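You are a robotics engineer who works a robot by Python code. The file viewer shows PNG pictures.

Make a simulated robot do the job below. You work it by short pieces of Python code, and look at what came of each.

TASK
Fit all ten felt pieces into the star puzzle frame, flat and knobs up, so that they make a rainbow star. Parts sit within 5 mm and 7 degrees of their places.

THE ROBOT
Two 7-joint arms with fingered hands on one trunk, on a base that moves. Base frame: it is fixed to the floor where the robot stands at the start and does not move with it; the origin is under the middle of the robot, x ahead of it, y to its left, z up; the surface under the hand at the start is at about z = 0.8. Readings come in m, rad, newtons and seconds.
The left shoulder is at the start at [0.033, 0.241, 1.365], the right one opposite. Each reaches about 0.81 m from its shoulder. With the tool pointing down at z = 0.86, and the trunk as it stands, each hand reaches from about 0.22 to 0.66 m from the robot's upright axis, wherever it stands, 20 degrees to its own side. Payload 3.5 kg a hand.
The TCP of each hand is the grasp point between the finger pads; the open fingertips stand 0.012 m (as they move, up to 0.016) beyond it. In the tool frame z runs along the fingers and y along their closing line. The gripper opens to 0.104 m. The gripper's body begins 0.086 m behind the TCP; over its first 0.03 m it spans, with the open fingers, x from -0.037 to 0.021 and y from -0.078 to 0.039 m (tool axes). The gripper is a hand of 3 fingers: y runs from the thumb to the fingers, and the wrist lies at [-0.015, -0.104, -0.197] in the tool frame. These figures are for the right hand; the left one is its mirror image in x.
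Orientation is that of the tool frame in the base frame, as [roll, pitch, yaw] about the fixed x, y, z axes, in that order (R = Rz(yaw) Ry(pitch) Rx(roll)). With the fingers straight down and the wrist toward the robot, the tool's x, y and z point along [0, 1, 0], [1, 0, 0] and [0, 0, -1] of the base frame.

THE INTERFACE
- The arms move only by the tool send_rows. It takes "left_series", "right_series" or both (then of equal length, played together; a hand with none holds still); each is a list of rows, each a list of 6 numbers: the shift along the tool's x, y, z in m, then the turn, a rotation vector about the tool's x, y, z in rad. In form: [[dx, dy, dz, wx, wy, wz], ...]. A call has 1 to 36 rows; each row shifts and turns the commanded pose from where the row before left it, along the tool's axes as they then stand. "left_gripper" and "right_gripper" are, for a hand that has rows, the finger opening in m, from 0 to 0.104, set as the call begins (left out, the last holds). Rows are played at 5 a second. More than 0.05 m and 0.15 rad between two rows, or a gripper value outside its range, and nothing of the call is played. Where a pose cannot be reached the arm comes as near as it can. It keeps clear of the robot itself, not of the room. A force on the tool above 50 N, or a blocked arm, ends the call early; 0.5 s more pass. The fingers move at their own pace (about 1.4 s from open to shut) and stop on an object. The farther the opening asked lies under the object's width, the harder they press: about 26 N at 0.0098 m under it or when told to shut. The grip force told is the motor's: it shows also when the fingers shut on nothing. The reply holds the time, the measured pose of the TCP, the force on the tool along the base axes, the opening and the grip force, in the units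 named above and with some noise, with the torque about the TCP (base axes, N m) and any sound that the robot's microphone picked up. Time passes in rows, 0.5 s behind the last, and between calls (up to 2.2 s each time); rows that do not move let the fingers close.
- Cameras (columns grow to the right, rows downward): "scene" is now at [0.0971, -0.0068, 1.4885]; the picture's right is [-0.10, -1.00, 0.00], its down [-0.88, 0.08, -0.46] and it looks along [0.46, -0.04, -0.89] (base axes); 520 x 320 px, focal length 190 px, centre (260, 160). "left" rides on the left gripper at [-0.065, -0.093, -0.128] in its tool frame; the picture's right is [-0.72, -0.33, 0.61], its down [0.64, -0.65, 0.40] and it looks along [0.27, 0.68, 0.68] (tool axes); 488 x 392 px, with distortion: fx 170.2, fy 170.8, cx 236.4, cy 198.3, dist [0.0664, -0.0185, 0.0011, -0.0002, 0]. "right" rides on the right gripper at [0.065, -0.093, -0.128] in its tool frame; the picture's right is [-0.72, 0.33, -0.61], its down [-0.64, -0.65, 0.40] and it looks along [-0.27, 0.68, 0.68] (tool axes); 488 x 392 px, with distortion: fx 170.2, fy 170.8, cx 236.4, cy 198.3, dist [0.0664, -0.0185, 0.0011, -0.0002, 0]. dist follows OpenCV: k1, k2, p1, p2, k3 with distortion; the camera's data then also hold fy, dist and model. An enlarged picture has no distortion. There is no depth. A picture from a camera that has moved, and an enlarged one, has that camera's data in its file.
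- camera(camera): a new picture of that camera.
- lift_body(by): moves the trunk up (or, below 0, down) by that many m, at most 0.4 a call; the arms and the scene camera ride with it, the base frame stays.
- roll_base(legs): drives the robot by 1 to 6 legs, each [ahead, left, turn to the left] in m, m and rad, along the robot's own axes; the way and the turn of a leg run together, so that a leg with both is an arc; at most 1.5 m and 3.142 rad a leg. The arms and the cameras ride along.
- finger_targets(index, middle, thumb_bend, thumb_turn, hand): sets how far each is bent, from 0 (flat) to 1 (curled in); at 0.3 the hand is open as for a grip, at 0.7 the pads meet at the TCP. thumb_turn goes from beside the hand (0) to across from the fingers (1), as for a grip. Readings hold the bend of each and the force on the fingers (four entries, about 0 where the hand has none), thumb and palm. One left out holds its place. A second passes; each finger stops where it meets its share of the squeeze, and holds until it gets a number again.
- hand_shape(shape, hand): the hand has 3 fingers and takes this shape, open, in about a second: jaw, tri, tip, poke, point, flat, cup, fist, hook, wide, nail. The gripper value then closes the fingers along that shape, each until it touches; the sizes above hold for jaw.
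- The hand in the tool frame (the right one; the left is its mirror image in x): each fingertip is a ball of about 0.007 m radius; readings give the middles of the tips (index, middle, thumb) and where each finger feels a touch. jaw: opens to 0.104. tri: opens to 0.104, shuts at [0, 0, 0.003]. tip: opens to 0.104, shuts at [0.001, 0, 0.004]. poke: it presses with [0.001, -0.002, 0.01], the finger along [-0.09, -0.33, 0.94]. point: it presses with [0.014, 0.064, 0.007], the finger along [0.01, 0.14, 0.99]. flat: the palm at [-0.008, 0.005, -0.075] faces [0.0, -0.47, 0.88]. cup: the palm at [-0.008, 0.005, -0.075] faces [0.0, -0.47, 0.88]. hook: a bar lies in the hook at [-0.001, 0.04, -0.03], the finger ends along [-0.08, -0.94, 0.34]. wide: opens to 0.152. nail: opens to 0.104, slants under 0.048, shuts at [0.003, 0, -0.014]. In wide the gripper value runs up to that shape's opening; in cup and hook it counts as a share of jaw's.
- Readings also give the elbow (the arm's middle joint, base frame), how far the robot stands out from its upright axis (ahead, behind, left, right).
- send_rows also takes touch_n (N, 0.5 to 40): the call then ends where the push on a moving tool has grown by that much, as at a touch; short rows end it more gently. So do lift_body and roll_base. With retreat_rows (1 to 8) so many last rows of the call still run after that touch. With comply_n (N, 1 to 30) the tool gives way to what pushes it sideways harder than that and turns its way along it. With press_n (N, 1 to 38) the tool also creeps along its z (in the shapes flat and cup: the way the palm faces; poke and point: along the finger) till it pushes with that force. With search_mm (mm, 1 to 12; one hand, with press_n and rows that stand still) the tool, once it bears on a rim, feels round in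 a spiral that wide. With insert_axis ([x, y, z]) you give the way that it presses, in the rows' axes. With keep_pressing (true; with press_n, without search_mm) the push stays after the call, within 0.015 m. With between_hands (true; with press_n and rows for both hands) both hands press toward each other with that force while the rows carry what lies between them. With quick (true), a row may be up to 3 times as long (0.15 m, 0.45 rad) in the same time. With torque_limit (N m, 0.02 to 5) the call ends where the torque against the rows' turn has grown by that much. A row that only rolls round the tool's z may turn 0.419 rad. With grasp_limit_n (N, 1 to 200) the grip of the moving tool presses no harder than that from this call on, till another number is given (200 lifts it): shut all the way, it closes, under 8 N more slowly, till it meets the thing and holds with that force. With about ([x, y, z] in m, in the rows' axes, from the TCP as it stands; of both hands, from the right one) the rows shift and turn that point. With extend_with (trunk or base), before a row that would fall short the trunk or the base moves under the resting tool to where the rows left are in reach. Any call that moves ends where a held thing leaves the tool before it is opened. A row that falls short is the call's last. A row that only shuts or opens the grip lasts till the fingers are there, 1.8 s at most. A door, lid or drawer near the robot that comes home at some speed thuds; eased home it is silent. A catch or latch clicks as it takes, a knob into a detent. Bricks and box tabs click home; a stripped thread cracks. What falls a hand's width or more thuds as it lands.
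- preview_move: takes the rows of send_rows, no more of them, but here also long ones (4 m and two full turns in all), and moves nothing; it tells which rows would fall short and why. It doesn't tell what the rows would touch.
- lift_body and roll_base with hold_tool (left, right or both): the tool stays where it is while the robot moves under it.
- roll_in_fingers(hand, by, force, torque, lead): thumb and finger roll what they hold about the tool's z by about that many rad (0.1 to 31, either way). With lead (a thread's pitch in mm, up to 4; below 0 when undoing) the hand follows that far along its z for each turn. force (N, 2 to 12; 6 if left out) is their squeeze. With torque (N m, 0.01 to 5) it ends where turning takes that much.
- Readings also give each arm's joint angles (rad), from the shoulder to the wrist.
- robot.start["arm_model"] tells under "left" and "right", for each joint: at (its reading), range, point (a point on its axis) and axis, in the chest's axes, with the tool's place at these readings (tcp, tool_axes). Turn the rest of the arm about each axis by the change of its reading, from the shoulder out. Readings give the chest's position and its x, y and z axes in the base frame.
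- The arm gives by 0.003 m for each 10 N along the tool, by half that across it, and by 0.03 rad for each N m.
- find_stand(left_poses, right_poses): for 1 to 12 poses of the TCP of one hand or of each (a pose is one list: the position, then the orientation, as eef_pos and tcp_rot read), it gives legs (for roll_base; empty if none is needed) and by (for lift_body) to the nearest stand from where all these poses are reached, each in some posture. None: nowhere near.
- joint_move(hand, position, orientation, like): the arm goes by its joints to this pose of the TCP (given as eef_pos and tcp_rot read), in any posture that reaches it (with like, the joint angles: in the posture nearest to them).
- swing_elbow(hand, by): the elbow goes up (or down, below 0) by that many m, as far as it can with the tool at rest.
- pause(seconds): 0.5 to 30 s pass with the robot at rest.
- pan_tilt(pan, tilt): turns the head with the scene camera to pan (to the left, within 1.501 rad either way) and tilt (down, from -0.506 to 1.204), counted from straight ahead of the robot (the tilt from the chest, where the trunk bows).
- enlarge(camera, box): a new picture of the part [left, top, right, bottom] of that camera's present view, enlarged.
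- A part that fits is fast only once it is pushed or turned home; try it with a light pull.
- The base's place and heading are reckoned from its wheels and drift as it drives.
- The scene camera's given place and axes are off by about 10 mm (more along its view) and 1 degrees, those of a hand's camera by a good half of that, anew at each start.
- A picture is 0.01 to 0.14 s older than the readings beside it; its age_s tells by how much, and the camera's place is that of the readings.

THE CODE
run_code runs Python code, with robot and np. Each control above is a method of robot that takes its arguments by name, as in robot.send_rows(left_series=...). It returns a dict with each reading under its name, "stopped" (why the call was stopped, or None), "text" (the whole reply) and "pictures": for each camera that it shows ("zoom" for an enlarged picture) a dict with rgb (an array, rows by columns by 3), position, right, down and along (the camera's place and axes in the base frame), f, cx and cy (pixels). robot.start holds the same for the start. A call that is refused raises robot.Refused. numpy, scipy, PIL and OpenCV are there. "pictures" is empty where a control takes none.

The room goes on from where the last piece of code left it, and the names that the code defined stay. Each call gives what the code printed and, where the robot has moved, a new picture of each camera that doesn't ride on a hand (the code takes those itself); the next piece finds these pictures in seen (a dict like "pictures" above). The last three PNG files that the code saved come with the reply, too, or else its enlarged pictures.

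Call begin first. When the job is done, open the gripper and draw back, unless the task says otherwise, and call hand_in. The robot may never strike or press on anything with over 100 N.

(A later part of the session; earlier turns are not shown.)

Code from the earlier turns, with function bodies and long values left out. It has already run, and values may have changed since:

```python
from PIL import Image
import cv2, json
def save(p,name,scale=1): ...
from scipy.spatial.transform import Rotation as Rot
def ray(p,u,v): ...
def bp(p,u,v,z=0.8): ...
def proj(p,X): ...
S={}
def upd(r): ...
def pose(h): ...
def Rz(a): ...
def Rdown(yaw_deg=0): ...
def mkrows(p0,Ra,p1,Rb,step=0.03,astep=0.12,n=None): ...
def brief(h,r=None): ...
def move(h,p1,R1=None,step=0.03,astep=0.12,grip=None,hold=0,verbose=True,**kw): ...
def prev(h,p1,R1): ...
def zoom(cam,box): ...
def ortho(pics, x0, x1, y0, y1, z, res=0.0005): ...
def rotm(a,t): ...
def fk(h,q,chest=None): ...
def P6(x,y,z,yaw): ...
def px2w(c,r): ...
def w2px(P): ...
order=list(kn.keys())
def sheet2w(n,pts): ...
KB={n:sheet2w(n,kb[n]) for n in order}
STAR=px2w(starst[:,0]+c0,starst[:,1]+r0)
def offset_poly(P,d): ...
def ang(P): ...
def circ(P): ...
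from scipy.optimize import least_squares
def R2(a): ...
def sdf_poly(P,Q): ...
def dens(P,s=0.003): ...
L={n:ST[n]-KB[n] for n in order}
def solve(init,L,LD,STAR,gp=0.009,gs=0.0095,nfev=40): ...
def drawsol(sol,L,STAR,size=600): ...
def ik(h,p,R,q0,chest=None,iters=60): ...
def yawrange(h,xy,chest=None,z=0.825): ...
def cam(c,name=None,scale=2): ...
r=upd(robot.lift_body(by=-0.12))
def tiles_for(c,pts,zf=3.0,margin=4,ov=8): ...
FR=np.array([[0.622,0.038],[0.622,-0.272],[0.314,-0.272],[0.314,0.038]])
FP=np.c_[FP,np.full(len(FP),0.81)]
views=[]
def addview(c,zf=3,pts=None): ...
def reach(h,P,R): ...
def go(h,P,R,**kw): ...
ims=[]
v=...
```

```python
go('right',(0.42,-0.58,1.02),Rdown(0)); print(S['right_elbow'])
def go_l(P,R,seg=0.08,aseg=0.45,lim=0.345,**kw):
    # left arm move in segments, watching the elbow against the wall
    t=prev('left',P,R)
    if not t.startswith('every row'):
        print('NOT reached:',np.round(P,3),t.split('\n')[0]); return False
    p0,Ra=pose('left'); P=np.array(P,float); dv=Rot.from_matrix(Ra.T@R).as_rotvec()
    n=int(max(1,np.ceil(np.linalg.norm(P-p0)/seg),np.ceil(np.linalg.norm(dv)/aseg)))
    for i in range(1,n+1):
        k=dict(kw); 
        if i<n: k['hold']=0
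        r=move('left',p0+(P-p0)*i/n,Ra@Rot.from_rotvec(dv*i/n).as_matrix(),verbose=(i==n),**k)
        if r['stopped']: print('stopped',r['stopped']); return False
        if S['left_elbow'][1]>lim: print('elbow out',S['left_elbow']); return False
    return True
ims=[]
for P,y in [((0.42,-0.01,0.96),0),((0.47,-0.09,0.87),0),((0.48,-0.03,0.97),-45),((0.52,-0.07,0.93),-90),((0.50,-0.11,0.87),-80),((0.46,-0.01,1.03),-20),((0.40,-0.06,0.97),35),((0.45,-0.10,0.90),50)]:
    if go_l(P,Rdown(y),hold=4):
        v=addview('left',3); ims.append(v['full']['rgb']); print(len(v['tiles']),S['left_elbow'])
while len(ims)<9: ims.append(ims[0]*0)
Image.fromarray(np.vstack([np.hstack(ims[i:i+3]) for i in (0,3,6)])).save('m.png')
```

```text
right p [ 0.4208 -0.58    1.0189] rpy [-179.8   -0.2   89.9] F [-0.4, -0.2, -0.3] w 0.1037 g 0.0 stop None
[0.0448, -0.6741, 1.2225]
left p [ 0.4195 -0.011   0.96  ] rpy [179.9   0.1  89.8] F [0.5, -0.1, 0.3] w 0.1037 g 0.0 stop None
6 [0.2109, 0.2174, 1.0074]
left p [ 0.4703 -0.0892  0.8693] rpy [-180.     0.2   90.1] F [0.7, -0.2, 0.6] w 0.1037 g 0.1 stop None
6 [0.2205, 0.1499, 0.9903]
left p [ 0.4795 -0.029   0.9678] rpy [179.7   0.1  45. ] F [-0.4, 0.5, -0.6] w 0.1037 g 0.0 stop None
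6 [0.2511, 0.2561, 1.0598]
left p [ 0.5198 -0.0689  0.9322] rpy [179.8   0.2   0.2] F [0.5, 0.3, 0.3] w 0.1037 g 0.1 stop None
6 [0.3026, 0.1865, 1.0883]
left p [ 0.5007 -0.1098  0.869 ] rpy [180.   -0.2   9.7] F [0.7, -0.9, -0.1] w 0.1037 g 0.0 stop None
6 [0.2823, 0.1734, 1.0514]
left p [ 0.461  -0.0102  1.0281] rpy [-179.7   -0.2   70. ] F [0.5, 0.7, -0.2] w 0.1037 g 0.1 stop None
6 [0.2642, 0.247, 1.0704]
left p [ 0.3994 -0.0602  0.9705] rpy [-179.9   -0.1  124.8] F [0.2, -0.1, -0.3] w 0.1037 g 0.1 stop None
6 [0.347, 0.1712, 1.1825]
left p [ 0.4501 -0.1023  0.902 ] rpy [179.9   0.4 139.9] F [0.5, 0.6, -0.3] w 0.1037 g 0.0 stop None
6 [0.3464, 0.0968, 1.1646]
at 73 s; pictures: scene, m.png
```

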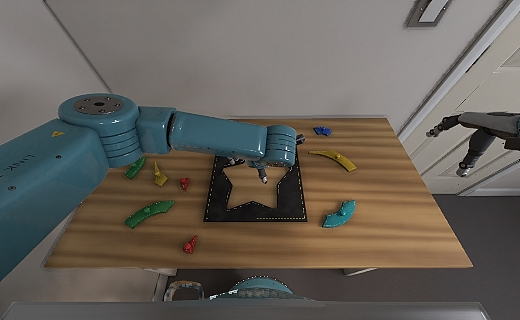

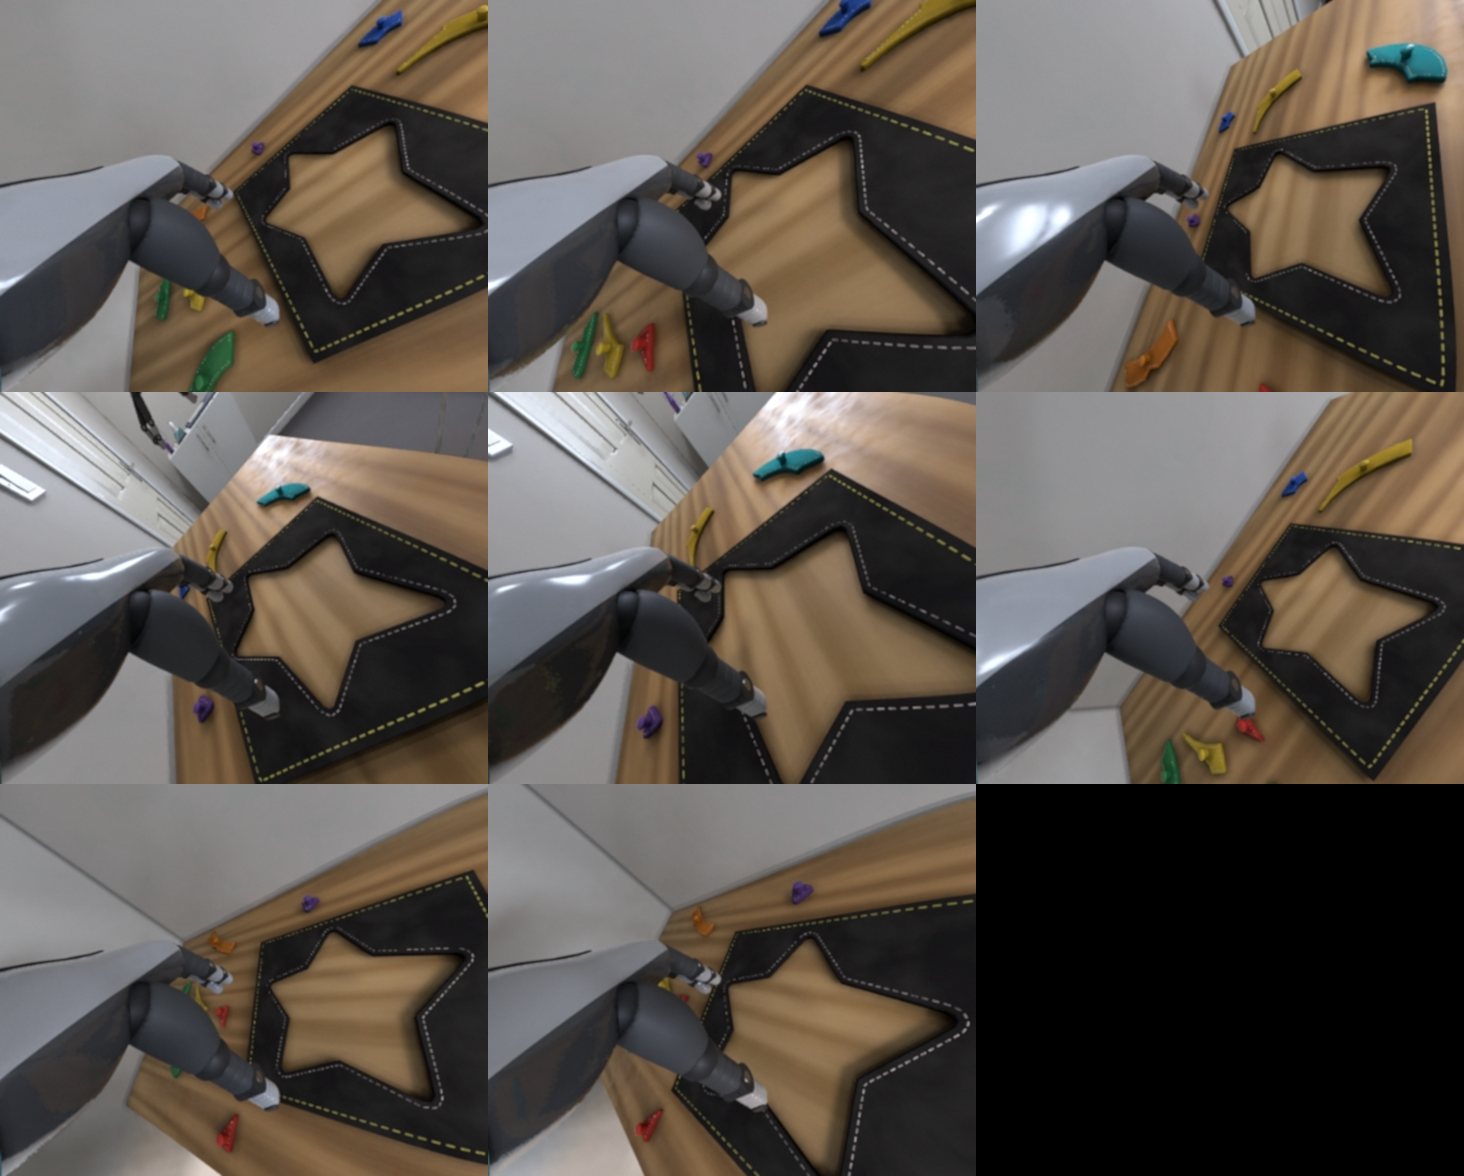

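```python
from scipy import ndimage as ndi
from scipy.spatial import cKDTree
print([ (t['position'],t['along']) for t in views[1]['tiles'][:3]], views[1]['full']['position'])
def frame_dashes(tiles,z=0.81,box=(0.28,0.66,-0.31,0.07),res=0.0004,ret=False):
    Oo=ortho(tiles,*box,z,res); g=Oo.astype(np.float32).mean(2)
    g=cv2.GaussianBlur(g,(0,0),0.8)
    k=cv2.getStructuringElement(cv2.MORPH_ELLIPSE,(11,11))
    op=cv2.morphologyEx(g,cv2.MORPH_OPEN,k); th=g-op
    dark=cv2.dilate(op,np.ones((5,5)))<62
    mx=cv2.dilate(th,np.ones((13,13)))
    m=(th>22)&(th>0.55*mx)&dark
    lab,n=ndi.label(m); out=[]
    for i,sl in enumerate(ndi.find_objects(lab)):
        yy,xx=np.nonzero(lab[sl]==i+1); 
        if not(5<=len(yy)<=130): continue
        w=th[sl][yy,xx]; cy=(yy*w).sum()/w.sum(); cx=(xx*w).sum()/w.sum()
        ev=np.linalg.eigvalsh(np.cov(np.stack([yy,xx])))
        ln=np.sqrt(12*ev[1])*res
        if not(0.0022<ln<0.0075): continue
        out.append((box[1]-(cy+sl[0].start)*res,box[3]-(cx+sl[1].start)*res))
    out=np.array(out).reshape(-1,2)
    return (out,Oo) if ret else out
for v in views:
    v['d']=frame_dashes(v['tiles']); 
print([len(v['d']) for v in views])
ref=views[0]['d']; tree=cKDTree(ref)
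def match(d,ref,rng=0.03,arng=2.5):
    tree=cKDTree(ref); best=None; cm=d.mean(0)
    g=np.arange(-rng,rng+1e-6,0.0015); G=np.stack(np.meshgrid(g,g),-1).reshape(-1,2)
    cands=[]
    for sc in (0.965,0.98,1.0,1.02):
      for a in np.radians(np.arange(-arng,arng+.1,1.25)):
        q=(d-cm)@R2(a).T*sc+cm
        dist=tree.query((q[None]+G[:,None]).reshape(-1,2),distance_upper_bound=0.004)[0].reshape(len(G),-1)
        sco=np.exp(-(np.minimum(dist,1)/0.0018)**2).sum(1)
        for j in np.argsort(-sco)[:3]: cands.append((sco[j],q+G[j]))
    cands.sort(key=lambda c:-c[0]); out=[]
    for _,q in cands[:12]:
        for thr in (0.003,0.0025,0.002,0.002,0.0015,0.0012,0.001,0.001):
            dist,idx=tree.query(q); ok=dist<thr
            if ok.sum()<10: break
            H,_=cv2.findHomography(d[ok]*1000,ref[idx[ok]]*1000,0)
            if H is None: break
            q=cv2.perspectiveTransform(d[None]*1000,H)[0]/1000
        dist,idx=tree.query(q); ok=dist<0.0009; out.append((ok.sum(),ok,idx,dist))
    return max(out,key=lambda o:o[0])
for i,v in enumerate(views):
    n,ok,idx,dist=match(v['d'],ref); v['ok']=ok; v['idx']=idx
    print(i,v['cam'],n,len(v['d']),round(np.sqrt(np.mean(dist[ok]**2))*1000,3),(v['d'][ok]-ref[idx[ok]]).mean(0))
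```

```text
[(array([ 0.3274, -0.2553,  1.1277]), array([ 0.6817, -0.2709, -0.6796])), (array([ 0.3274, -0.2553,  1.1277]), array([ 0.6817, -0.2709, -0.6796])), (array([ 0.3274, -0.2553,  1.1277]), array([ 0.6817, -0.2709, -0.6796]))] [ 0.3274 -0.2553  1.1277]
[273, 201, 245, 224, 201, 169, 257, 227, 186, 257, 249, 167, 261, 248, 164, 259, 235, 189]
0 scene 273 273 0.0 [0. 0.]
1 right 199 201 0.168 [0.0089 0.0018]
2 right 241 245 0.173 [ 0.0098 -0.0007]
3 right 220 224 0.173 [ 0.0101 -0.004 ]
4 right 197 201 0.213 [ 0.009 -0.008]
5 right 164 169 0.166 [ 0.0112 -0.0026]
6 right 253 257 0.174 [ 0.005  -0.0009]
7 right 220 227 0.174 [ 0.0021 -0.0013]
8 right 179 186 0.173 [ 0.0026 -0.0008]
9 right 256 257 0.171 [0.0064 0.0023]
10 left 248 249 0.172 [ 0.0015 -0.0074]
11 left 162 167 0.172 [ 0.0023 -0.005 ]
12 left 259 261 0.188 [ 0.0031 -0.0027]
13 left 239 248 0.237 [ 0.0065 -0.0033]
14 left 155 164 0.176 [ 0.0054 -0.0038]
15 left 256 259 0.187 [ 0.0002 -0.0031]
16 left 232 235 0.168 [ 0.0025 -0.0079]
17 left 185 189 0.177 [ 0.0025 -0.0067]
at 73 s; pictures: none, as the robot has not moved
```

```python
def camR(p):
    M=np.stack([p['right'],p['down'],p['along']],1); U,_,Vt=np.linalg.svd(M); return U@Vt
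def corr(p,m):
    R=camR(p); q=dict(p); q['position']=p['position']+R@m[:3]; Rn=R@Rot.from_rotvec(m[3:]).as_matrix()
    q['right'],q['down'],q['along']=Rn.T; return q
for v in views:
    t=v['tiles'][0]; D=np.c_[v['d'][v['ok']],np.full(v['ok'].sum(),0.81)]-t['position']
    v['rays']=D@camR(t); v['id']=v['idx'][v['ok']]
camsn=['scene','left','right']; NV=len(views)
def hit(v,m,e,z):
    t=v['tiles'][0]; R=camR(t); o=t['position']+R@m[:3]+e[:3]
    d=v['rays']@(Rot.from_rotvec(e[3:]).as_matrix()@R@Rot.from_rotvec(m[3:]).as_matrix()).T
    return (o+d*((z-o[2])/d[:,2])[:,None])[:,:2]
def unpack(x): return {c:x[6*i:6*i+6] for i,c in enumerate(camsn)},x[18],x[19:].reshape(NV,6)
def baf(x,ret=False,sp=0.0004,sr=0.0015):
    M,z,E=unpack(x); H=[hit(v,M[v['cam']],E[i],z) for i,v in enumerate(views)]
    acc=np.zeros((len(ref),2)); cnt=np.zeros(len(ref))
    for v,h in zip(views,H): np.add.at(acc,v['id'],h); np.add.at(cnt,v['id'],1)
    mean=acc/np.maximum(cnt,1)[:,None]
    r=[(h-mean[v['id']]).ravel()/0.0004 for v,h in zip(views,H)]
    if ret: return mean,cnt,r
    pri=[(E/np.array([sp]*3+[sr]*3)).ravel(),M['scene']/np.array([.01]*3+[.017]*3),M['left']/np.array([.006]*3+[.01]*3),M['right']/np.array([.006]*3+[.01]*3)]
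    return np.concatenate(r+pri)
x0=np.zeros(19+6*NV); x0[18]=0.81
s=least_squares(baf,x0,x_scale=0.001,loss='soft_l1',max_nfev=30)
MNT,ZF,E=unpack(s.x); REF,cnt,rr=baf(s.x,True)
print('z frame top',ZF)
for c in camsn: print(c,MNT[c][:3]*1000,np.degrees(MNT[c][3:]))
print(np.c_[E[:,:3]*1000,E[:,3:]*1000].round(2)); print([round(np.std(r)*0.4,2) for r in rr])
cov=np.linalg.inv(s.jac.T@s.jac); print('sd',np.sqrt(np.diag(cov))[:19]*1000)
```

```text
z frame top 0.8177792503010948
scene [10.2257  1.064  -0.3941] [ 0.8047 -0.3857  0.3884]
left [ 0.0664 -5.0882  8.2247] [-0.1961 -0.1844 -0.3622]
right [-0.1559  0.4635 -2.9785] [-0.2701  0.8038 -0.1917]
[[-0.   -0.01 -0.    0.07 -0.08 -0.01]
 [-0.14 -0.41  1.15  0.33  0.09  1.04]
 [ 0.17  0.06 -0.06  0.25  1.09  0.95]
 [ 0.81  0.07 -0.24 -1.83 -0.23 -1.14]
 [-0.42 -0.05  0.22 -0.91 -1.03 -0.66]
 [-0.65 -0.29  0.06 -0.13  0.    0.37]
 [-0.2   1.39 -0.47  0.06 -0.21  0.94]
 [-0.23  0.03  0.28 -0.52  2.08 -1.19]
 [-0.04  0.1   0.07  0.14 -0.69  0.36]
 [-0.05 -0.25 -0.74 -2.04  0.48 -0.96]
 [ 0.71 -0.25 -0.23  0.19  0.91  7.16]
 [ 0.31  0.06  1.13  0.86 -0.28  1.41]
 [-0.16 -0.33 -0.25  0.29  0.73 -1.06]
 [ 0.21  0.6  -0.79 -0.38  0.53 -0.89]
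 [ 0.11  0.35 -0.51 -1.41  0.58  0.27]
 [ 0.2   0.08  0.3  -2.22 -0.03 -0.75]
 [-0.41 -0.6   0.75  0.16  0.63  0.04]
 [ 0.08  0.26  0.11  0.73  1.45 -0.36]]
[np.float64(0.09), np.float64(0.08), np.float64(0.08), np.float64(0.08), np.float64(0.1), np.float64(0.08), np.float64(0.07), np.float64(0.07), np.float64(0.09), np.float64(0.08), np.float64(0.07), np.float64(0.07), np.float64(0.08), np.float64(0.13), np.float64(0.09), np.float64(0.09), np.float64(0.08), np.float64(0.07)]
sd [0.9589 2.6519 3.7653 1.6138 2.0977 2.4042 2.7482 1.841  3.0506 1.5682 1.1352 1.7022 2.7581 1.8322 3.0432 1.5654 1.1055 1.6755 4.5092]
at 73 s; pictures: none, as the robot has not moved
```

```python
go_l((0.42,-0.02,0.98),Rdown(0)); print(S['left_elbow'])
r=upd(robot.swing_elbow(hand='left',by=-0.15)); print(S['left_elbow'])
go_l((0.42,0.12,1.0),Rdown(10)); print(S['left_elbow'])
go('right',(0.42,-0.52,0.86),Rdown(0),grip=0.014,hold=4)
print(S['right_fingertips'],S['right_elbow'])
def tips(h):
    p,R=pose(h); return np.array(S[h+'_fingertips'])@R.T+p
go('right',(0.42,-0.52,0.835),Rdown(0),hold=2)
r=move('right',(0.42,-0.52,0.795),Rdown(0),step=0.0015,touch_n=2)
print(tips('right'),S['right_finger forces'])
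r=upd(robot.pause(seconds=1)); brief('right'); print(tips('right'),S['right_finger forces'])
```

```text
left p [ 0.4188 -0.0195  0.9799] rpy [-179.7   -0.2   89.7] F [-1.0, -0.2, -0.6] w 0.1037 g 0.0 stop None
[0.3175, 0.2662, 1.2536]
[0.2803, 0.2631, 1.1053]
left p [0.4197 0.1183 0.9989] rpy [-179.8    0.1  100. ] F [0.4, -0.9, -0.7] w 0.1037 g 0.1 stop None
elbow out [0.1949, 0.3622, 1.153]
[0.1949, 0.3622, 1.153]
right p [ 0.4193 -0.5205  0.8608] rpy [-179.8   -0.1   90. ] F [-0.4, 0.3, -0.9] w 0.0126 g 0.1 stop None
[[0.0061, 0.0132, 0.0038], [-0.0116, 0.0141, 0.0043], [0.0004, -0.0135, 0.003]] [0.1295, -0.6642, 1.2232]
right p [ 0.4207 -0.5206  0.8336] rpy [179.7  -0.1  90.1] F [-1.0, 0.0, 0.0] w 0.0132 g 0.0 stop None
right p [ 0.42   -0.5203  0.8125] rpy [179.7  -0.1  90.1] F [-0.9, -0.8, 0.2] w 0.0132 g 0.0 stop stopped in row 16 (right hand): the force on the tool changed by as much as was asked; the commanded pose now lies on the row's line, as far along as the tool got
[[ 0.4338 -0.5154  0.8093]
 [ 0.4341 -0.5319  0.8083]
 [ 0.4053 -0.5199  0.809 ]] [0.0, 0.0, 0.0, 0.0, 0.4, 0.0]
right p [ 0.42   -0.5205  0.8124] rpy [179.7  -0.1  90.1] F [0.7, 0.2, 0.1] w 0.0167 g 0.0 stop None
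[[ 0.4338 -0.5156  0.8092]
 [ 0.4341 -0.5321  0.8082]
 [ 0.406  -0.521   0.8106]] [0.0, 0.0, 0.0, 0.0, 0.0, 0.1]
at 87 s; pictures: scene
```

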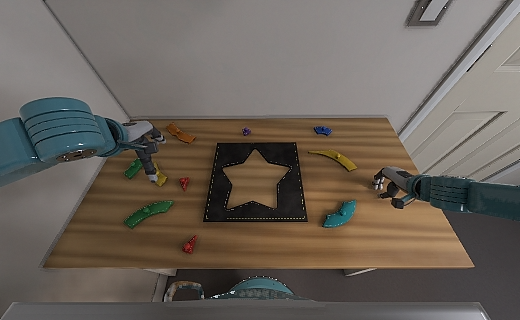

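```python
r=upd(robot.swing_elbow(hand='left',by=-0.17)); print(S['left_elbow'],S['stands out'])
def touch(h,xy,z0=0.835,yaw=0,n=2):
    go(h,(*xy,z0),Rdown(yaw),hold=3)
    r=move(h,(*xy,0.797),Rdown(yaw),step=0.001,touch_n=n)
    print(tips(h),S[h+'_finger forces'])
    p=pose(h)[0]
    move(h,(*xy,z0+0.03),Rdown(yaw),verbose=False); return p
move('right',(0.42,-0.52,0.86),Rdown(0),grip=0.03,hold=3)
pt=touch('right',(0.44,-0.33),0.825)
pf=touch('right',(0.39,-0.235),0.835)
print(pf[2]-pt[2])
```

```text
[0.1718, 0.2446, 0.9901] [0.493, 0.24, 0.439, 0.595]
right p [ 0.421  -0.52    0.8594] rpy [-179.7   -0.1   90. ] F [-0.1, 0.5, 0.0] w 0.0299 g 0.1 stop None
right p [ 0.4406 -0.3303  0.8244] rpy [-179.7    0.5   90. ] F [0.4, -0.1, 0.7] w 0.0299 g 0.1 stop None
right p [ 0.4397 -0.3297  0.8123] rpy [180.    0.2  90. ] F [0.4, -0.1, 0.0] w 0.03 g 0.0 stop stopped in row 15 (right hand): the force on the tool changed by as much as was asked; the commanded pose now lies on the row's line, as far along as the tool got
[[ 0.4613 -0.324   0.8091]
 [ 0.4622 -0.3405  0.8087]
 [ 0.4169 -0.33    0.8096]] [0.1, 0.0, 0.0, 0.1, 0.6, 0.0]
right p [ 0.3896 -0.2352  0.8367] rpy [179.8   0.   90.1] F [0.6, 0.0, 0.4] w 0.03 g 0.1 stop None
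right p [ 0.3902 -0.2341  0.8273] rpy [179.9   0.   90.1] F [-0.3, -0.3, 0.7] w 0.03 g 0.0 stop stopped in row 12 (right hand): the force on the tool changed by as much as was asked; the commanded pose now lies on the row's line, as far along as the tool got
[[ 0.4118 -0.2284  0.8241]
 [ 0.4127 -0.2449  0.8237]
 [ 0.3674 -0.2345  0.8246]] [0.0, 0.0, 0.1, 0.0, 0.6, 0.0]
0.015000000000000013
at 102 s; pictures: scene
```

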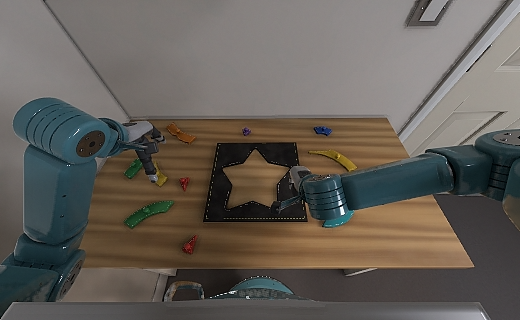

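```python
pin=touch('right',(0.47,-0.12),0.835)
print(pin[2]-pt[2])
# tilted views to pin down camera height
ims=[]
for P,Rr in [((0.47,-0.20,0.93),Rot.from_rotvec([0,0.45,0]).as_matrix()@Rdown(0)),((0.46,-0.24,0.93),Rot.from_rotvec([0.5,0,0]).as_matrix()@Rdown(20)),((0.46,-0.2,0.93),Rot.from_rotvec([-0.35,0,0]).as_matrix()@Rdown(0)),((0.45,-0.22,0.92),Rot.from_rotvec([0,-0.4,0]).as_matrix()@Rdown(0))]:
    if go('right',P,Rr,hold=6):
        v=addview('right',3); ims.append(v['full']['rgb']); print(len(v['tiles']),S['right_elbow'])
Image.fromarray(np.hstack(ims)).save('m.png')
```

```text
right p [ 0.4705 -0.1209  0.8352] rpy [179.9   0.1  90. ] F [-0.3, -0.5, -0.8] w 0.03 g 0.0 stop None
right p [ 0.4695 -0.1216  0.8203] rpy [179.9   0.1  90. ] F [-1.0, 0.1, 1.4] w 0.03 g 0.1 stop stopped in row 17 (right hand): the force on the tool changed by as much as was asked; the commanded pose now lies on the row's line, as far along as the tool got
[[ 0.4911 -0.1159  0.8171]
 [ 0.492  -0.1324  0.8168]
 [ 0.4467 -0.1219  0.8176]] [0.0, 0.1, 0.0, 0.1, 1.1, 0.0]
0.008000000000000007
right p [ 0.4696 -0.1985  0.9291] rpy [-154.2   -0.1   90. ] F [-0.3, 0.0, 0.2] w 0.03 g 0.1 stop None
6 [0.3378, -0.4641, 1.1755]
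right p [ 0.4607 -0.2407  0.93  ] rpy [169.5 -26.6 112.5] F [-0.2, -0.2, -0.7] w 0.03 g 0.1 stop None
4 [0.2162, -0.6079, 1.1409]
right p [ 0.4602 -0.1996  0.9305] rpy [179.9  20.3  89.8] F [-0.9, 0.3, -0.5] w 0.03 g 0.1 stop None
8 [0.3353, -0.4248, 1.1373]
right p [ 0.4495 -0.2202  0.9198] rpy [157.6  -0.3  89.9] F [-0.2, 0.1, -0.1] w 0.03 g 0.0 stop None
6 [0.2874, -0.5107, 1.1081]
at 118 s; pictures: scene, m.png
```

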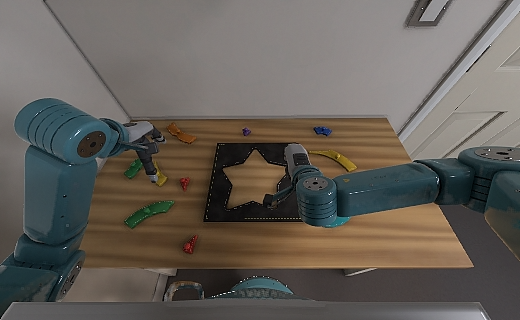

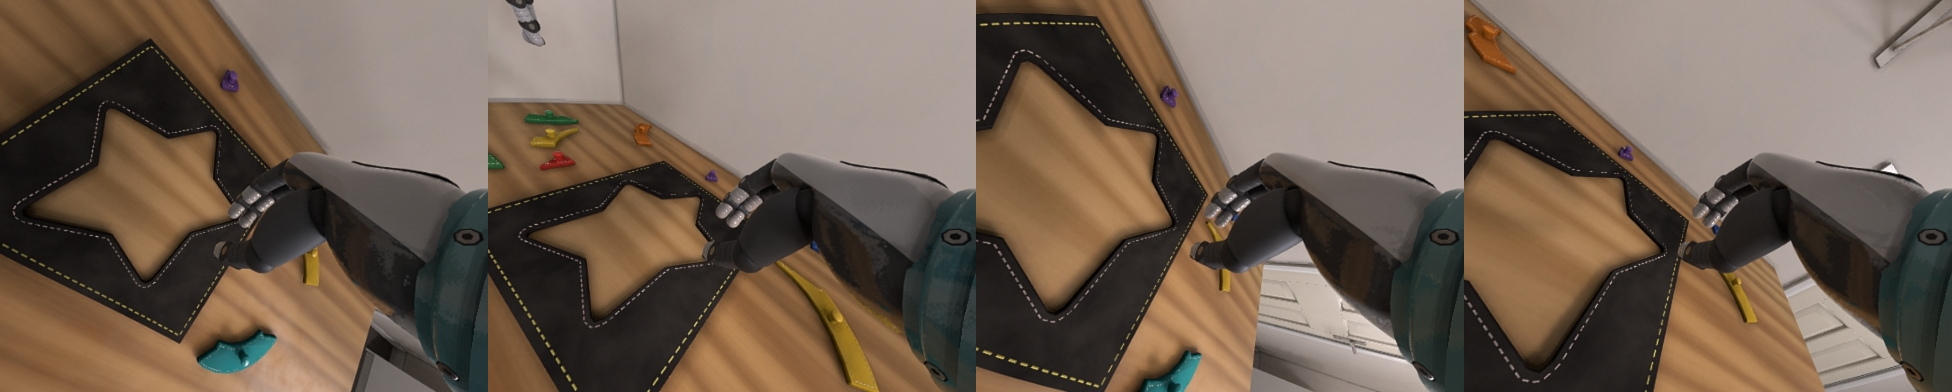

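```python
go('right',(0.42,-0.58,1.0),Rdown(0))
for i,v in enumerate(views):
    if 'rays' in v: continue
    v['d']=frame_dashes(v['tiles']); n,ok,idx,dist=match(v['d'],ref); v['ok']=ok; v['idx']=idx; print(i,n,len(v['d']))
    t=v['tiles'][0]; D=np.c_[v['d'][v['ok']],np.full(v['ok'].sum(),0.81)]-t['position']
    v['rays']=D@camR(t); v['id']=v['idx'][v['ok']]
NV=len(views)
for zp in (0.05,0.0005):
    x0=np.zeros(19+6*NV); x0[18]=0.815
    s=least_squares(lambda x:np.r_[baf(x),(x[18]-0.815)/zp],x0,x_scale=0.001,loss='soft_l1',max_nfev=30)
    MNT,ZF,E=unpack(s.x); REF,cnt,rr=baf(s.x,True)
    print('z frame top',ZF,s.cost)
    for c in camsn: print(c,MNT[c][:3]*1000,np.degrees(MNT[c][3:]))
    cov=np.linalg.inv(s.jac.T@s.jac); print('sd',np.sqrt(np.diag(cov))[:19]*1000)
print(np.c_[E[:,:3]*1000,E[:,3:]*1000].round(2)[-4:])
def cz(t,c=None): return corr(t,MNT[c or t['cam']])
Image.fromarray(ortho([cz(t) for t in views[0]['tiles']],0.28,0.66,-0.31,0.07,ZF,0.0004)).save('o2.png')
```

```text
right p [ 0.4197 -0.581   0.9994] rpy [179.6  -0.1  90. ] F [-0.4, 0.7, -0.1] w 0.03 g 0.1 stop None
18 228 236
19 222 230
20 209 210
21 180 183
z frame top 0.8154263720163253 234.3227937476233
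scene [10.4956  2.4919  1.6894] [ 0.8078 -0.4131  0.3558]
left [ 1.6036 -4.1683  9.8499] [-0.2214 -0.2008 -0.3908]
right [-1.4826  1.3673 -1.3129] [-0.2485  0.7751 -0.214 ]
sd [0.7488 0.737  1.3844 1.6101 1.8194 1.9085 0.5782 0.4093 0.716  1.1145 0.8705 1.1797 0.5427 0.4291 0.668  1.0057 0.7756 1.0543 0.8511]
z frame top 0.8151086162418153 234.41415697663524
scene [10.505   2.6623  1.8334] [ 0.8082 -0.4136  0.3553]
left [ 1.7744 -4.0513 10.0236] [-0.2217 -0.2012 -0.3913]
right [-1.6499  1.505  -1.1457] [-0.2478  0.7751 -0.2144]
sd [0.7486 0.6235 1.3389 1.61   1.8188 1.9076 0.4242 0.3056 0.5908 1.1134 0.8696 1.1786 0.3806 0.2915 0.5425 1.0047 0.7748 1.0532 0.4454]
[[-0.7  -0.48 -0.35  0.2   0.15 -0.38]
 [ 0.41 -0.5   0.09  0.25  0.61  0.34]
 [ 0.32  0.67  1.01  0.45  0.46 -0.16]
 [ 0.12  0.69  0.29 -0.11 -0.41 -0.02]]
at 121 s; pictures: scene, o2.png
```

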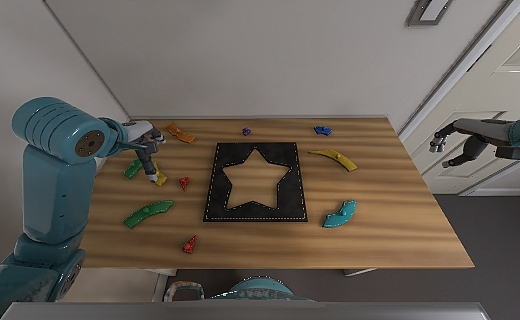

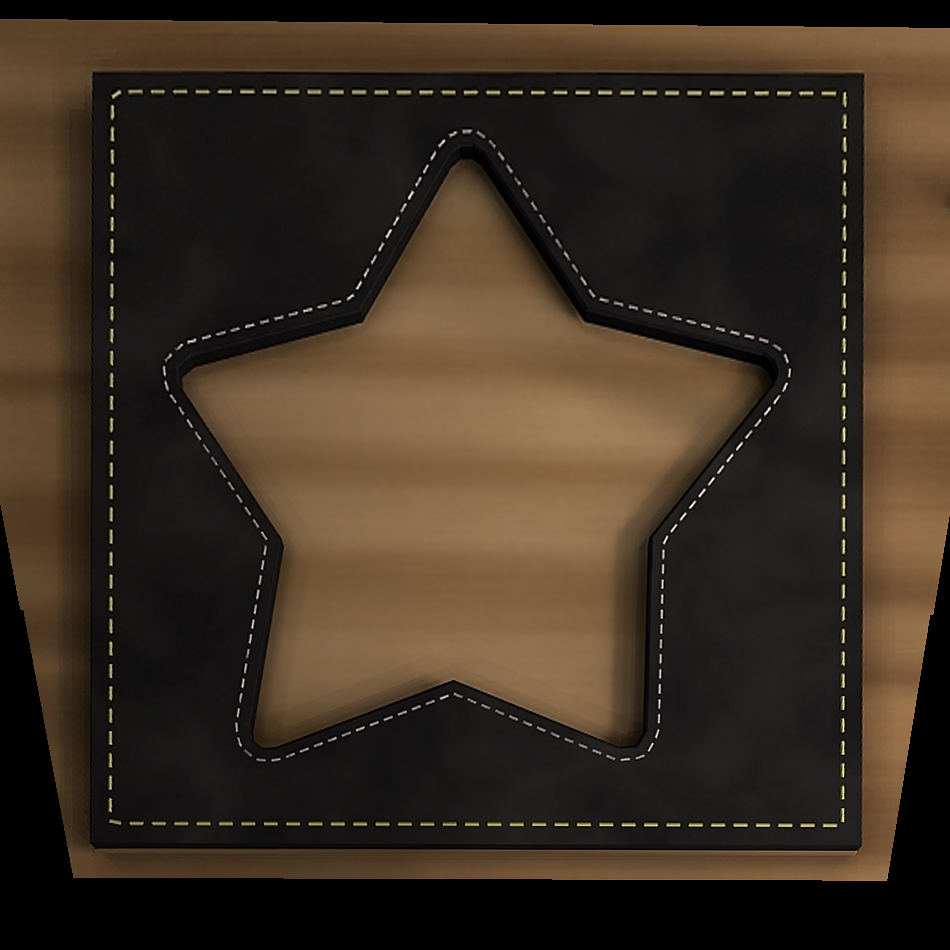

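```python
go_l((0.40,0.21,1.02),Rdown(20)); print(S['left_elbow'],S['stands out'])
upd(robot.pause(seconds=1))
def ring(xy,r=0.09,z=0.81):
    a=np.linspace(0,2*np.pi,24,endpoint=False); return np.vstack([np.c_[xy[0]+rr*np.cos(a),xy[1]+rr*np.sin(a),np.full(24,z)] for rr in (r,r/2,0.001)])
def ptile(c,xyz,zf):
    p=cam(c); h,w=p['rgb'].shape[:2]; u,v=proj(corr(p,MNT[c]),np.array(xyz))[0]; tw,th=w/zf,h/zf
    x=np.clip(u-tw/2,0,w-tw); y=np.clip(v-th/2,0,h-th); t=zoom(c,[x,y,x+tw,y+th]); t['cam']=c; return t
PT={n:[ptile('scene',(*KB[n],0.81),6)] for n in order}
vs=addview('scene',6)
go('right',(0.36,-0.44,0.90),Rdown(0),hold=5,grip=0.1)
t1=ptile('right',(*KB['teal'],0.81),2.5); PT['teal'].append(t1)
t2=ptile('right',(*KB['yelL'],0.81),3); PT['yelL'].append(t2)
Image.fromarray(np.hstack([t1['rgb'],t2['rgb']])).resize((1952,784),Image.LANCZOS).save('m.png')
sheet=[ortho([cz(PT[n][0])],KB[n][0]-0.075,KB[n][0]+0.075,KB[n][1]-0.11,KB[n][1]+0.11,0.81,0.0005)[:300,:440] for n in order]
Image.fromarray(np.vstack([np.hstack(sheet[0:4]),np.hstack(sheet[4:8]),np.hstack(sheet[8:10]+[sheet[0]*0]*2)])).save('sheet.png')
```

```text
left p [0.399  0.2098 1.0215] rpy [179.6  -0.2 109.8] F [-0.3, -0.1, -0.9] w 0.1037 g 0.1 stop None
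[0.1359, 0.3154, 1.0265] [0.479, 0.24, 0.518, 0.603]
right p [ 0.3586 -0.44    0.9001] rpy [179.9  -0.1  90. ] F [-0.8, -0.1, 0.2] w 0.0963 g 0.1 stop None
at 126 s; pictures: scene, m.png, sheet.png
```

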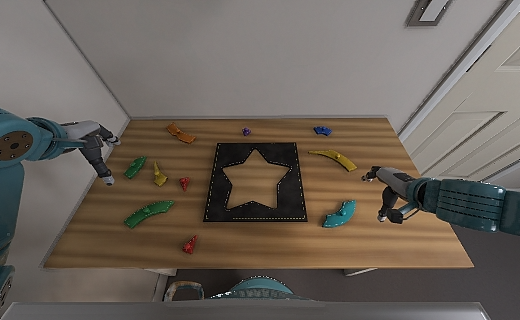

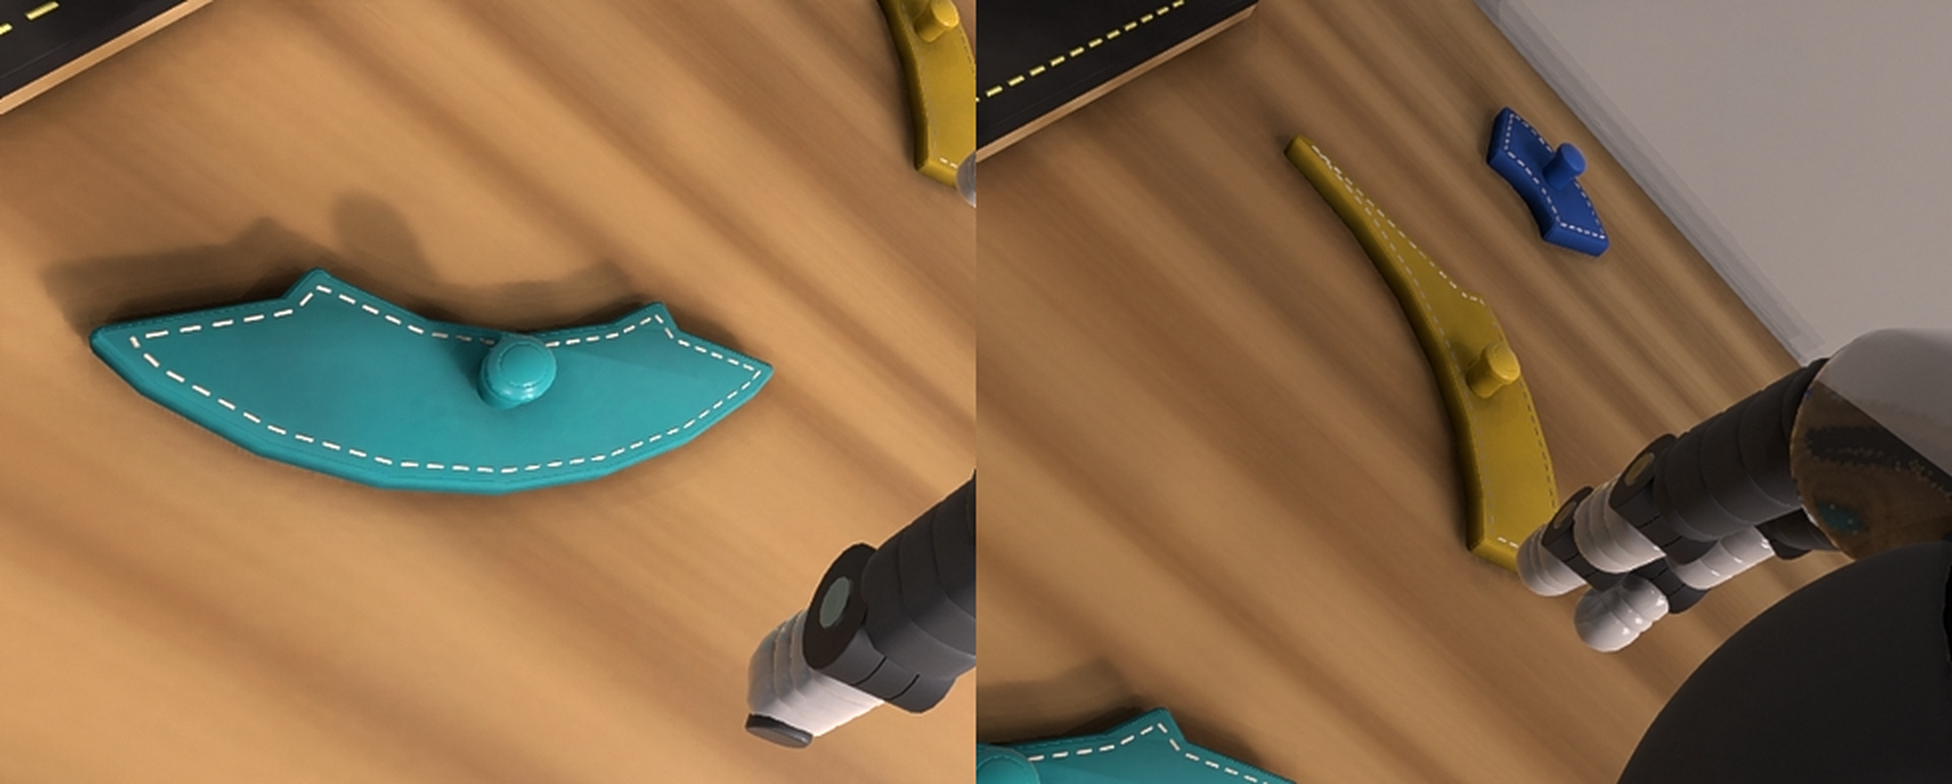

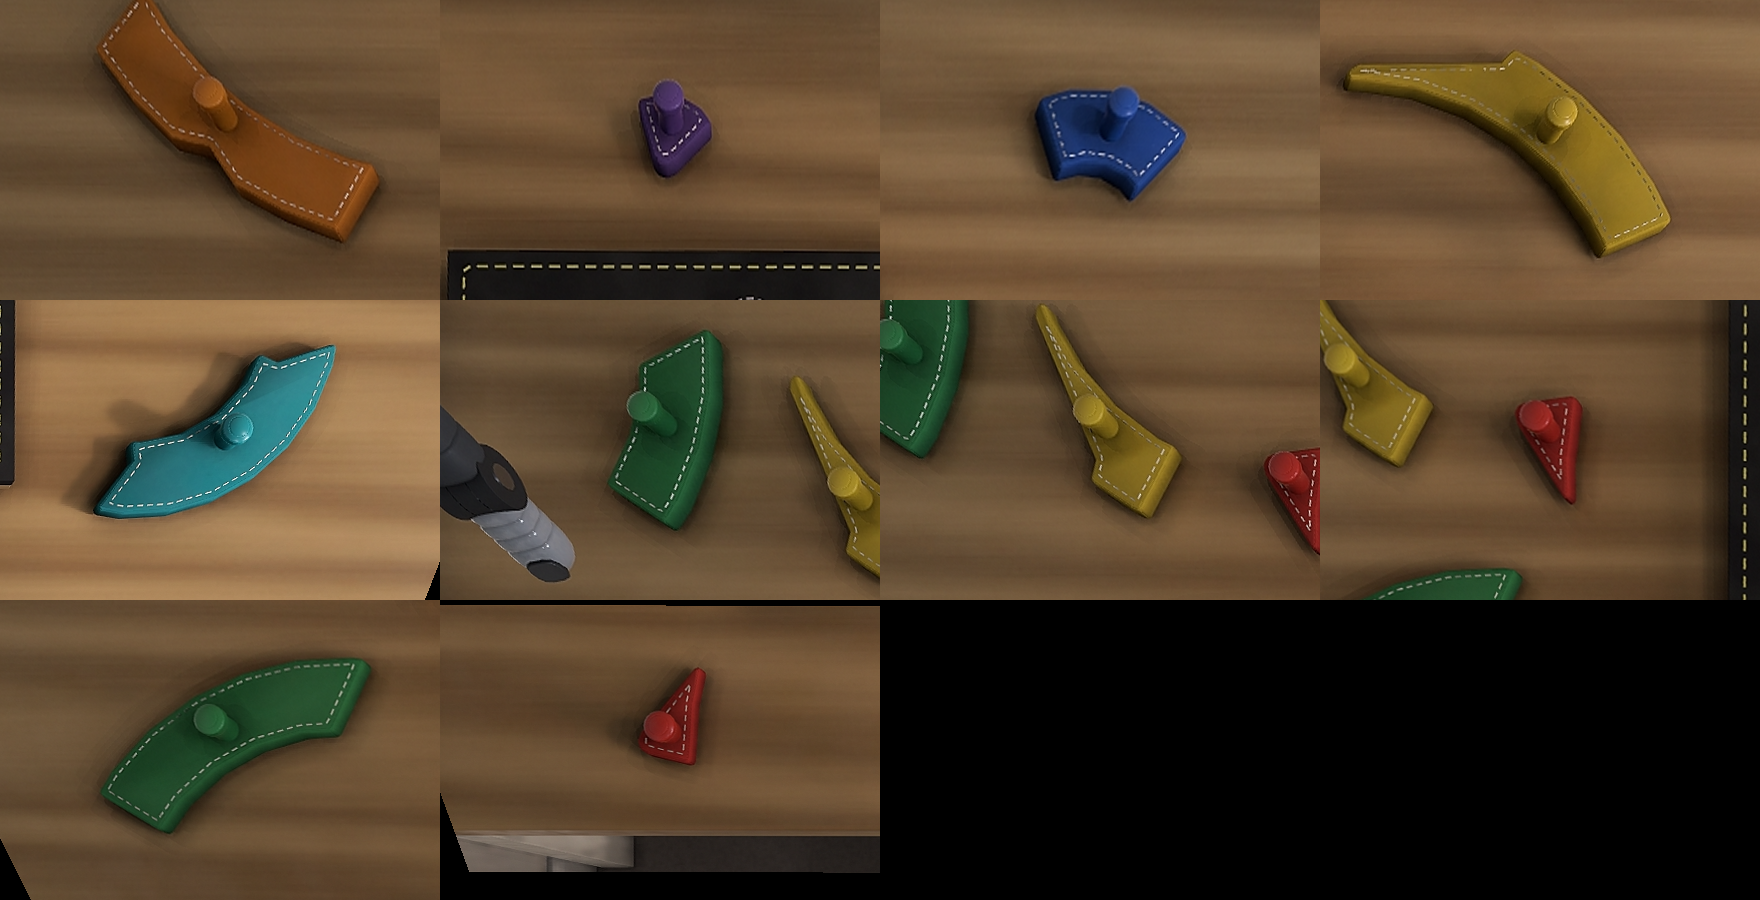

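```python
def white(Oo,res):
    g=Oo.astype(np.float32).min(2); g=cv2.GaussianBlur(g,(0,0),0.00028/res)
    ks=int(0.004/res)|1
    return g-cv2.morphologyEx(g,cv2.MORPH_OPEN,cv2.getStructuringElement(cv2.MORPH_ELLIPSE,(ks,ks)))
def box_of(xy,r): return (xy[0]-r,xy[0]+r,xy[1]-r,xy[1]+r)
go('right',(0.44,-0.47,0.89),Rdown(70),hold=5)
t3=ptile('right',(*KB['teal'],0.81),2.5); PT['teal'].append(t3); save(t3,'a.png',2)
for n,a,b in [('teal',0,1),('teal',0,2),('teal',1,2),('yelL',0,1)]:
    out=[]
    for z in (0.808,0.811,0.814):
        A=white(ortho([cz(PT[n][a])],*box_of(KB[n],0.08),z,0.0003),0.0003); B=white(ortho([cz(PT[n][b])],*box_of(KB[n],0.08),z,0.0003),0.0003)
        cc=cv2.matchTemplate(np.minimum(A,60),np.minimum(B,60)[25:-25,25:-25],cv2.TM_CCORR_NORMED); iy,ix=np.unravel_index(cc.argmax(),cc.shape)
        out.append((z,round((iy-25)*.3,1),round((ix-25)*.3,1),round(float(cc.max()),2)))
    print(n,a,b,out)
ims=[ortho([cz(t)],*box_of(KB['teal'],0.03),z,0.0002)[:300,:300] for z in (0.811,0.828) for t in PT['teal']]
Image.fromarray(np.vstack([np.hstack(ims[:3]),np.hstack(ims[3:])])).save('m.png')
```

```text
right p [ 0.4406 -0.4688  0.8904] rpy [-179.7   -0.2  159.9] F [-0.3, -0.5, 0.8] w 0.0963 g 0.1 stop None
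teal 0 1 [(0.808, np.float64(0.0), np.float64(0.6), 0.87), (0.811, np.float64(0.0), np.float64(-0.6), 0.8), (0.814, np.float64(0.0), np.float64(-1.5), 0.67)]
teal 0 2 [(0.808, np.float64(0.0), np.float64(2.4), 0.86), (0.811, np.float64(1.2), np.float64(-0.9), 0.86), (0.814, np.float64(2.4), np.float64(-4.2), 0.74)]
teal 1 2 [(0.808, np.float64(0.0), np.float64(2.1), 0.87), (0.811, np.float64(1.2), np.float64(-0.3), 0.87), (0.814, np.float64(2.1), np.float64(-2.4), 0.86)]
yelL 0 1 [(0.808, np.float64(-0.3), np.float64(0.9), 0.64), (0.811, np.float64(-2.4), np.float64(0.0), 0.58), (0.814, np.float64(-4.5), np.float64(-1.5), 0.53)]
at 130 s; pictures: scene, a.png, m.png
```

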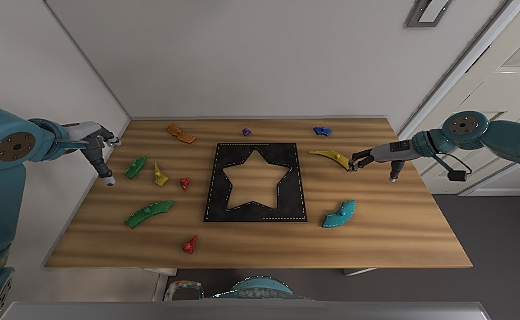

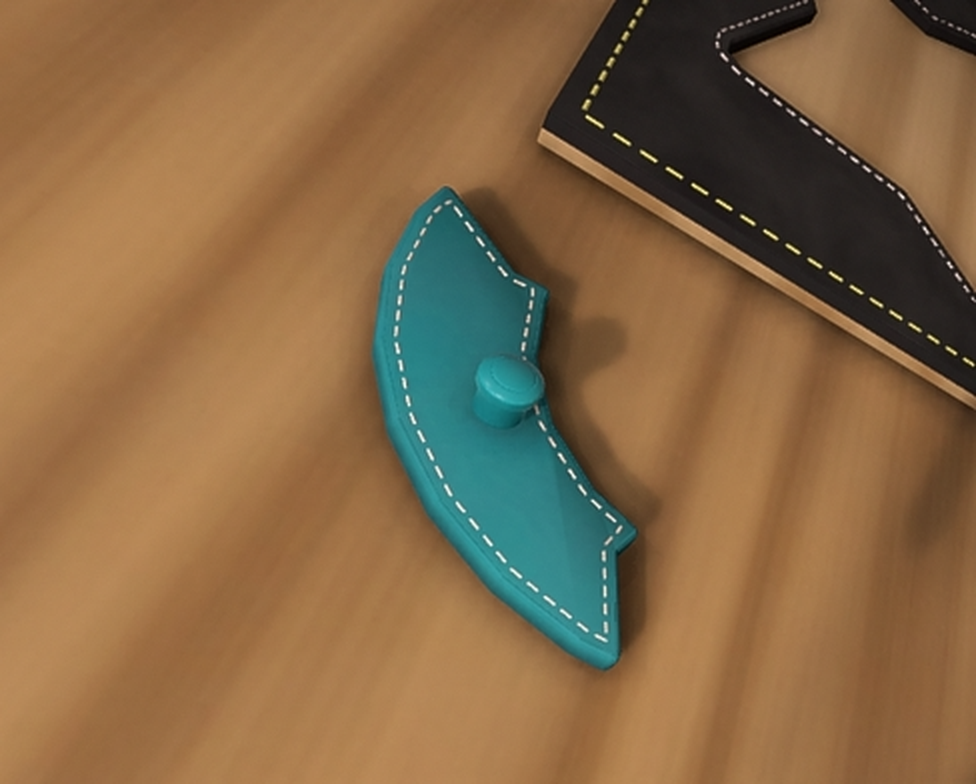

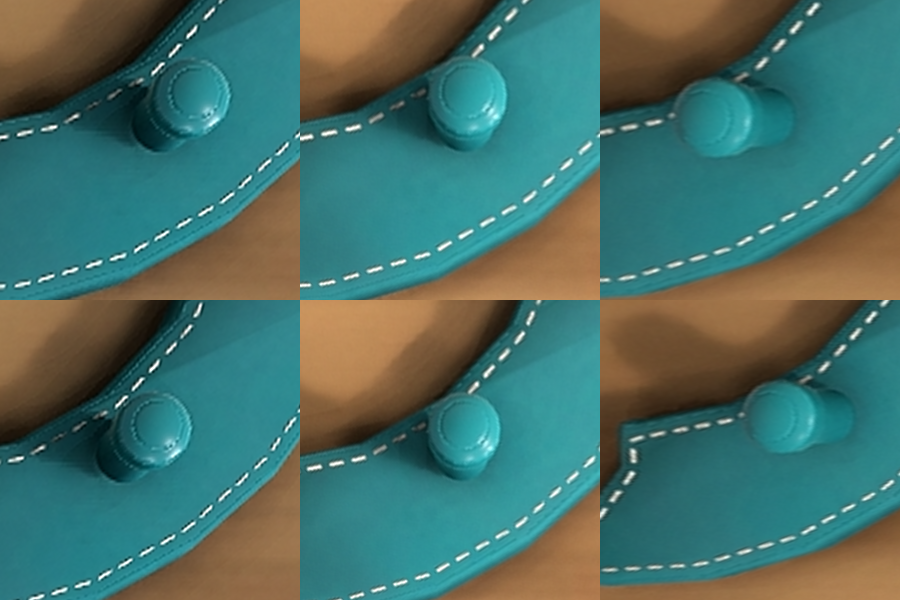

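```python
ZP=0.8098; ZK=0.825
go('right',(0.42,-0.58,1.0),Rdown(0))
def ridge_pts(pics,xy,r,z,res=0.00025,thr=14):
    b=box_of(xy,r); Oo=ortho(pics,*b,z,res); th=white(Oo,res)
    mx=cv2.dilate(th,np.ones((7,7))); m=(th>thr)&(th>0.75*mx)
    yy,xx=np.nonzero(m); return np.c_[b[1]-yy*res,b[3]-xx*res],th[yy,xx],Oo,b
def seg_d(P,Q):
    return sdf_poly(P,Q)
def fit_rigid(P,Q,w,x0,search=0.012,arng=3,astep=1.5):
    # P polygon in local coords, Q ridge pts
    tree=cKDTree(Q); D=dens(P,0.0015); g=np.arange(-search,search+1e-6,0.001); G=np.stack(np.meshgrid(g,g),-1).reshape(-1,2); best=(-1,None)
    for a in x0[2]+np.radians(np.arange(-arng,arng+.01,astep)):
        q=D@R2(a).T+x0[:2]; dist=tree.query((q[None]+G[:,None]).reshape(-1,2),distance_upper_bound=0.003)[0].reshape(len(G),-1)
        sc=np.exp(-(np.minimum(dist,1)/0.001)**2).mean(1); j=sc.argmax()
        if sc[j]>best[0]: best=(sc[j],np.r_[x0[:2]+G[j],a])
    x=best[1]
    for lim in (0.0015,0.001):
        ok=np.abs(sdf_poly(P@R2(x[2]).T+x[:2],Q))<lim
        x=least_squares(lambda x:sdf_poly(P@R2(x[2]).T+x[:2],Q[ok])*1000,x,loss='soft_l1',f_scale=0.3,x_scale=[.001,.001,.02]).x
    return x,best[0]
ST2={};RP={};vis=[]
for n in order:
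    Q,w,Oo,b=ridge_pts([cz(PT[n][0])],KB[n]+[0.004,-0.003],0.115 if n=='yelL' else 0.09,ZP,thr=10 if n[0]=='y' else 14)
    x,sc=fit_rigid(L[n],Q,w,np.r_[KB[n],0]); P=L[n]@R2(x[2]).T+x[:2]
    P=dens(P,0.016); P0=P.copy()
    for lim in (0.0018,0.001):
        ok=np.abs(sdf_poly(P,Q))<lim
        ww=np.sqrt(np.minimum(w[ok],60)/60)
        P=least_squares(lambda v:np.r_[sdf_poly(v.reshape(-1,2),Q[ok])*1000*ww,(v-P0.ravel())*1000*0.25],P.ravel(),loss='soft_l1',f_scale=0.3,x_scale=0.001,max_nfev=20).x.reshape(-1,2)
    ST2[n]=P; RP[n]=Q[np.abs(sdf_poly(P,Q))<0.0006]; print(n,x[:2]-KB[n],np.degrees(x[2]).round(2),round(sc,2),np.std(sdf_poly(P,RP[n]))*1000)
    im=np.clip(Oo*1.3,0,255).astype(np.uint8); tp=lambda P:np.round(np.c_[(b[3]-P[:,1]),(b[1]-P[:,0])]/0.00025*16).astype(np.int32)
    cv2.polylines(im,[tp(P)],True,(0,0,0),1,cv2.LINE_AA,4)
    for v in tp(P): cv2.circle(im,tuple(int(a) for a in v),32,(255,0,255),-1,cv2.LINE_AA,4)
    lo=(tp(P).min(0)//16-45).clip(0); hi=tp(P).max(0)//16+45; vis.append(im[lo[1]:hi[1],lo[0]:hi[0]])
def pack(ims,W=1900):
    rows=[[]];w=0
    for i in ims:
        if w+i.shape[1]>W: rows.append([]);w=0
        rows[-1].append(i); w+=i.shape[1]
    out=[]
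    for r in rows:
        H=max(i.shape[0] for i in r); row=np.hstack([np.pad(i,((0,H-i.shape[0]),(0,0),(0,0))) for i in r]); out.append(np.pad(row,((0,0),(0,W-row.shape[1]),(0,0))))
    return np.vstack(out)
Image.fromarray(pack(vis)).save('m.png')
```

```text
right p [ 0.4204 -0.5804  0.9999] rpy [179.7  -0.3  90.1] F [-0.9, 0.4, 0.1] w 0.0963 g 0.1 stop None
orange [ 0.0142 -0.0025] -0.99 0.28 0.21139792433802324
purple [ 0.0099 -0.0029] -2.07 0.58 0.250775534796787
blue [ 0.0103 -0.0072] -0.66 0.58 0.24285545554149074
yelL [ 0.0074 -0.0106] -1.22 0.49 0.24819755507144656
teal [ 0.0068 -0.0034] -0.26 0.68 0.1651836658873329
grnS [ 0.0126 -0.0016] 1.64 0.57 0.19676998636091286
yelS [ 0.0102 -0.003 ] 0.44 0.61 0.19115266028770242
red1 [ 0.011  -0.0031] -1.45 0.56 0.2164158385713208
grnL [ 0.0096 -0.0025] -0.89 0.65 0.2013453594402557
red2 [ 0.0091 -0.0033] -1.7 0.63 0.16948879016382765
at 132 s; pictures: scene, m.png
```

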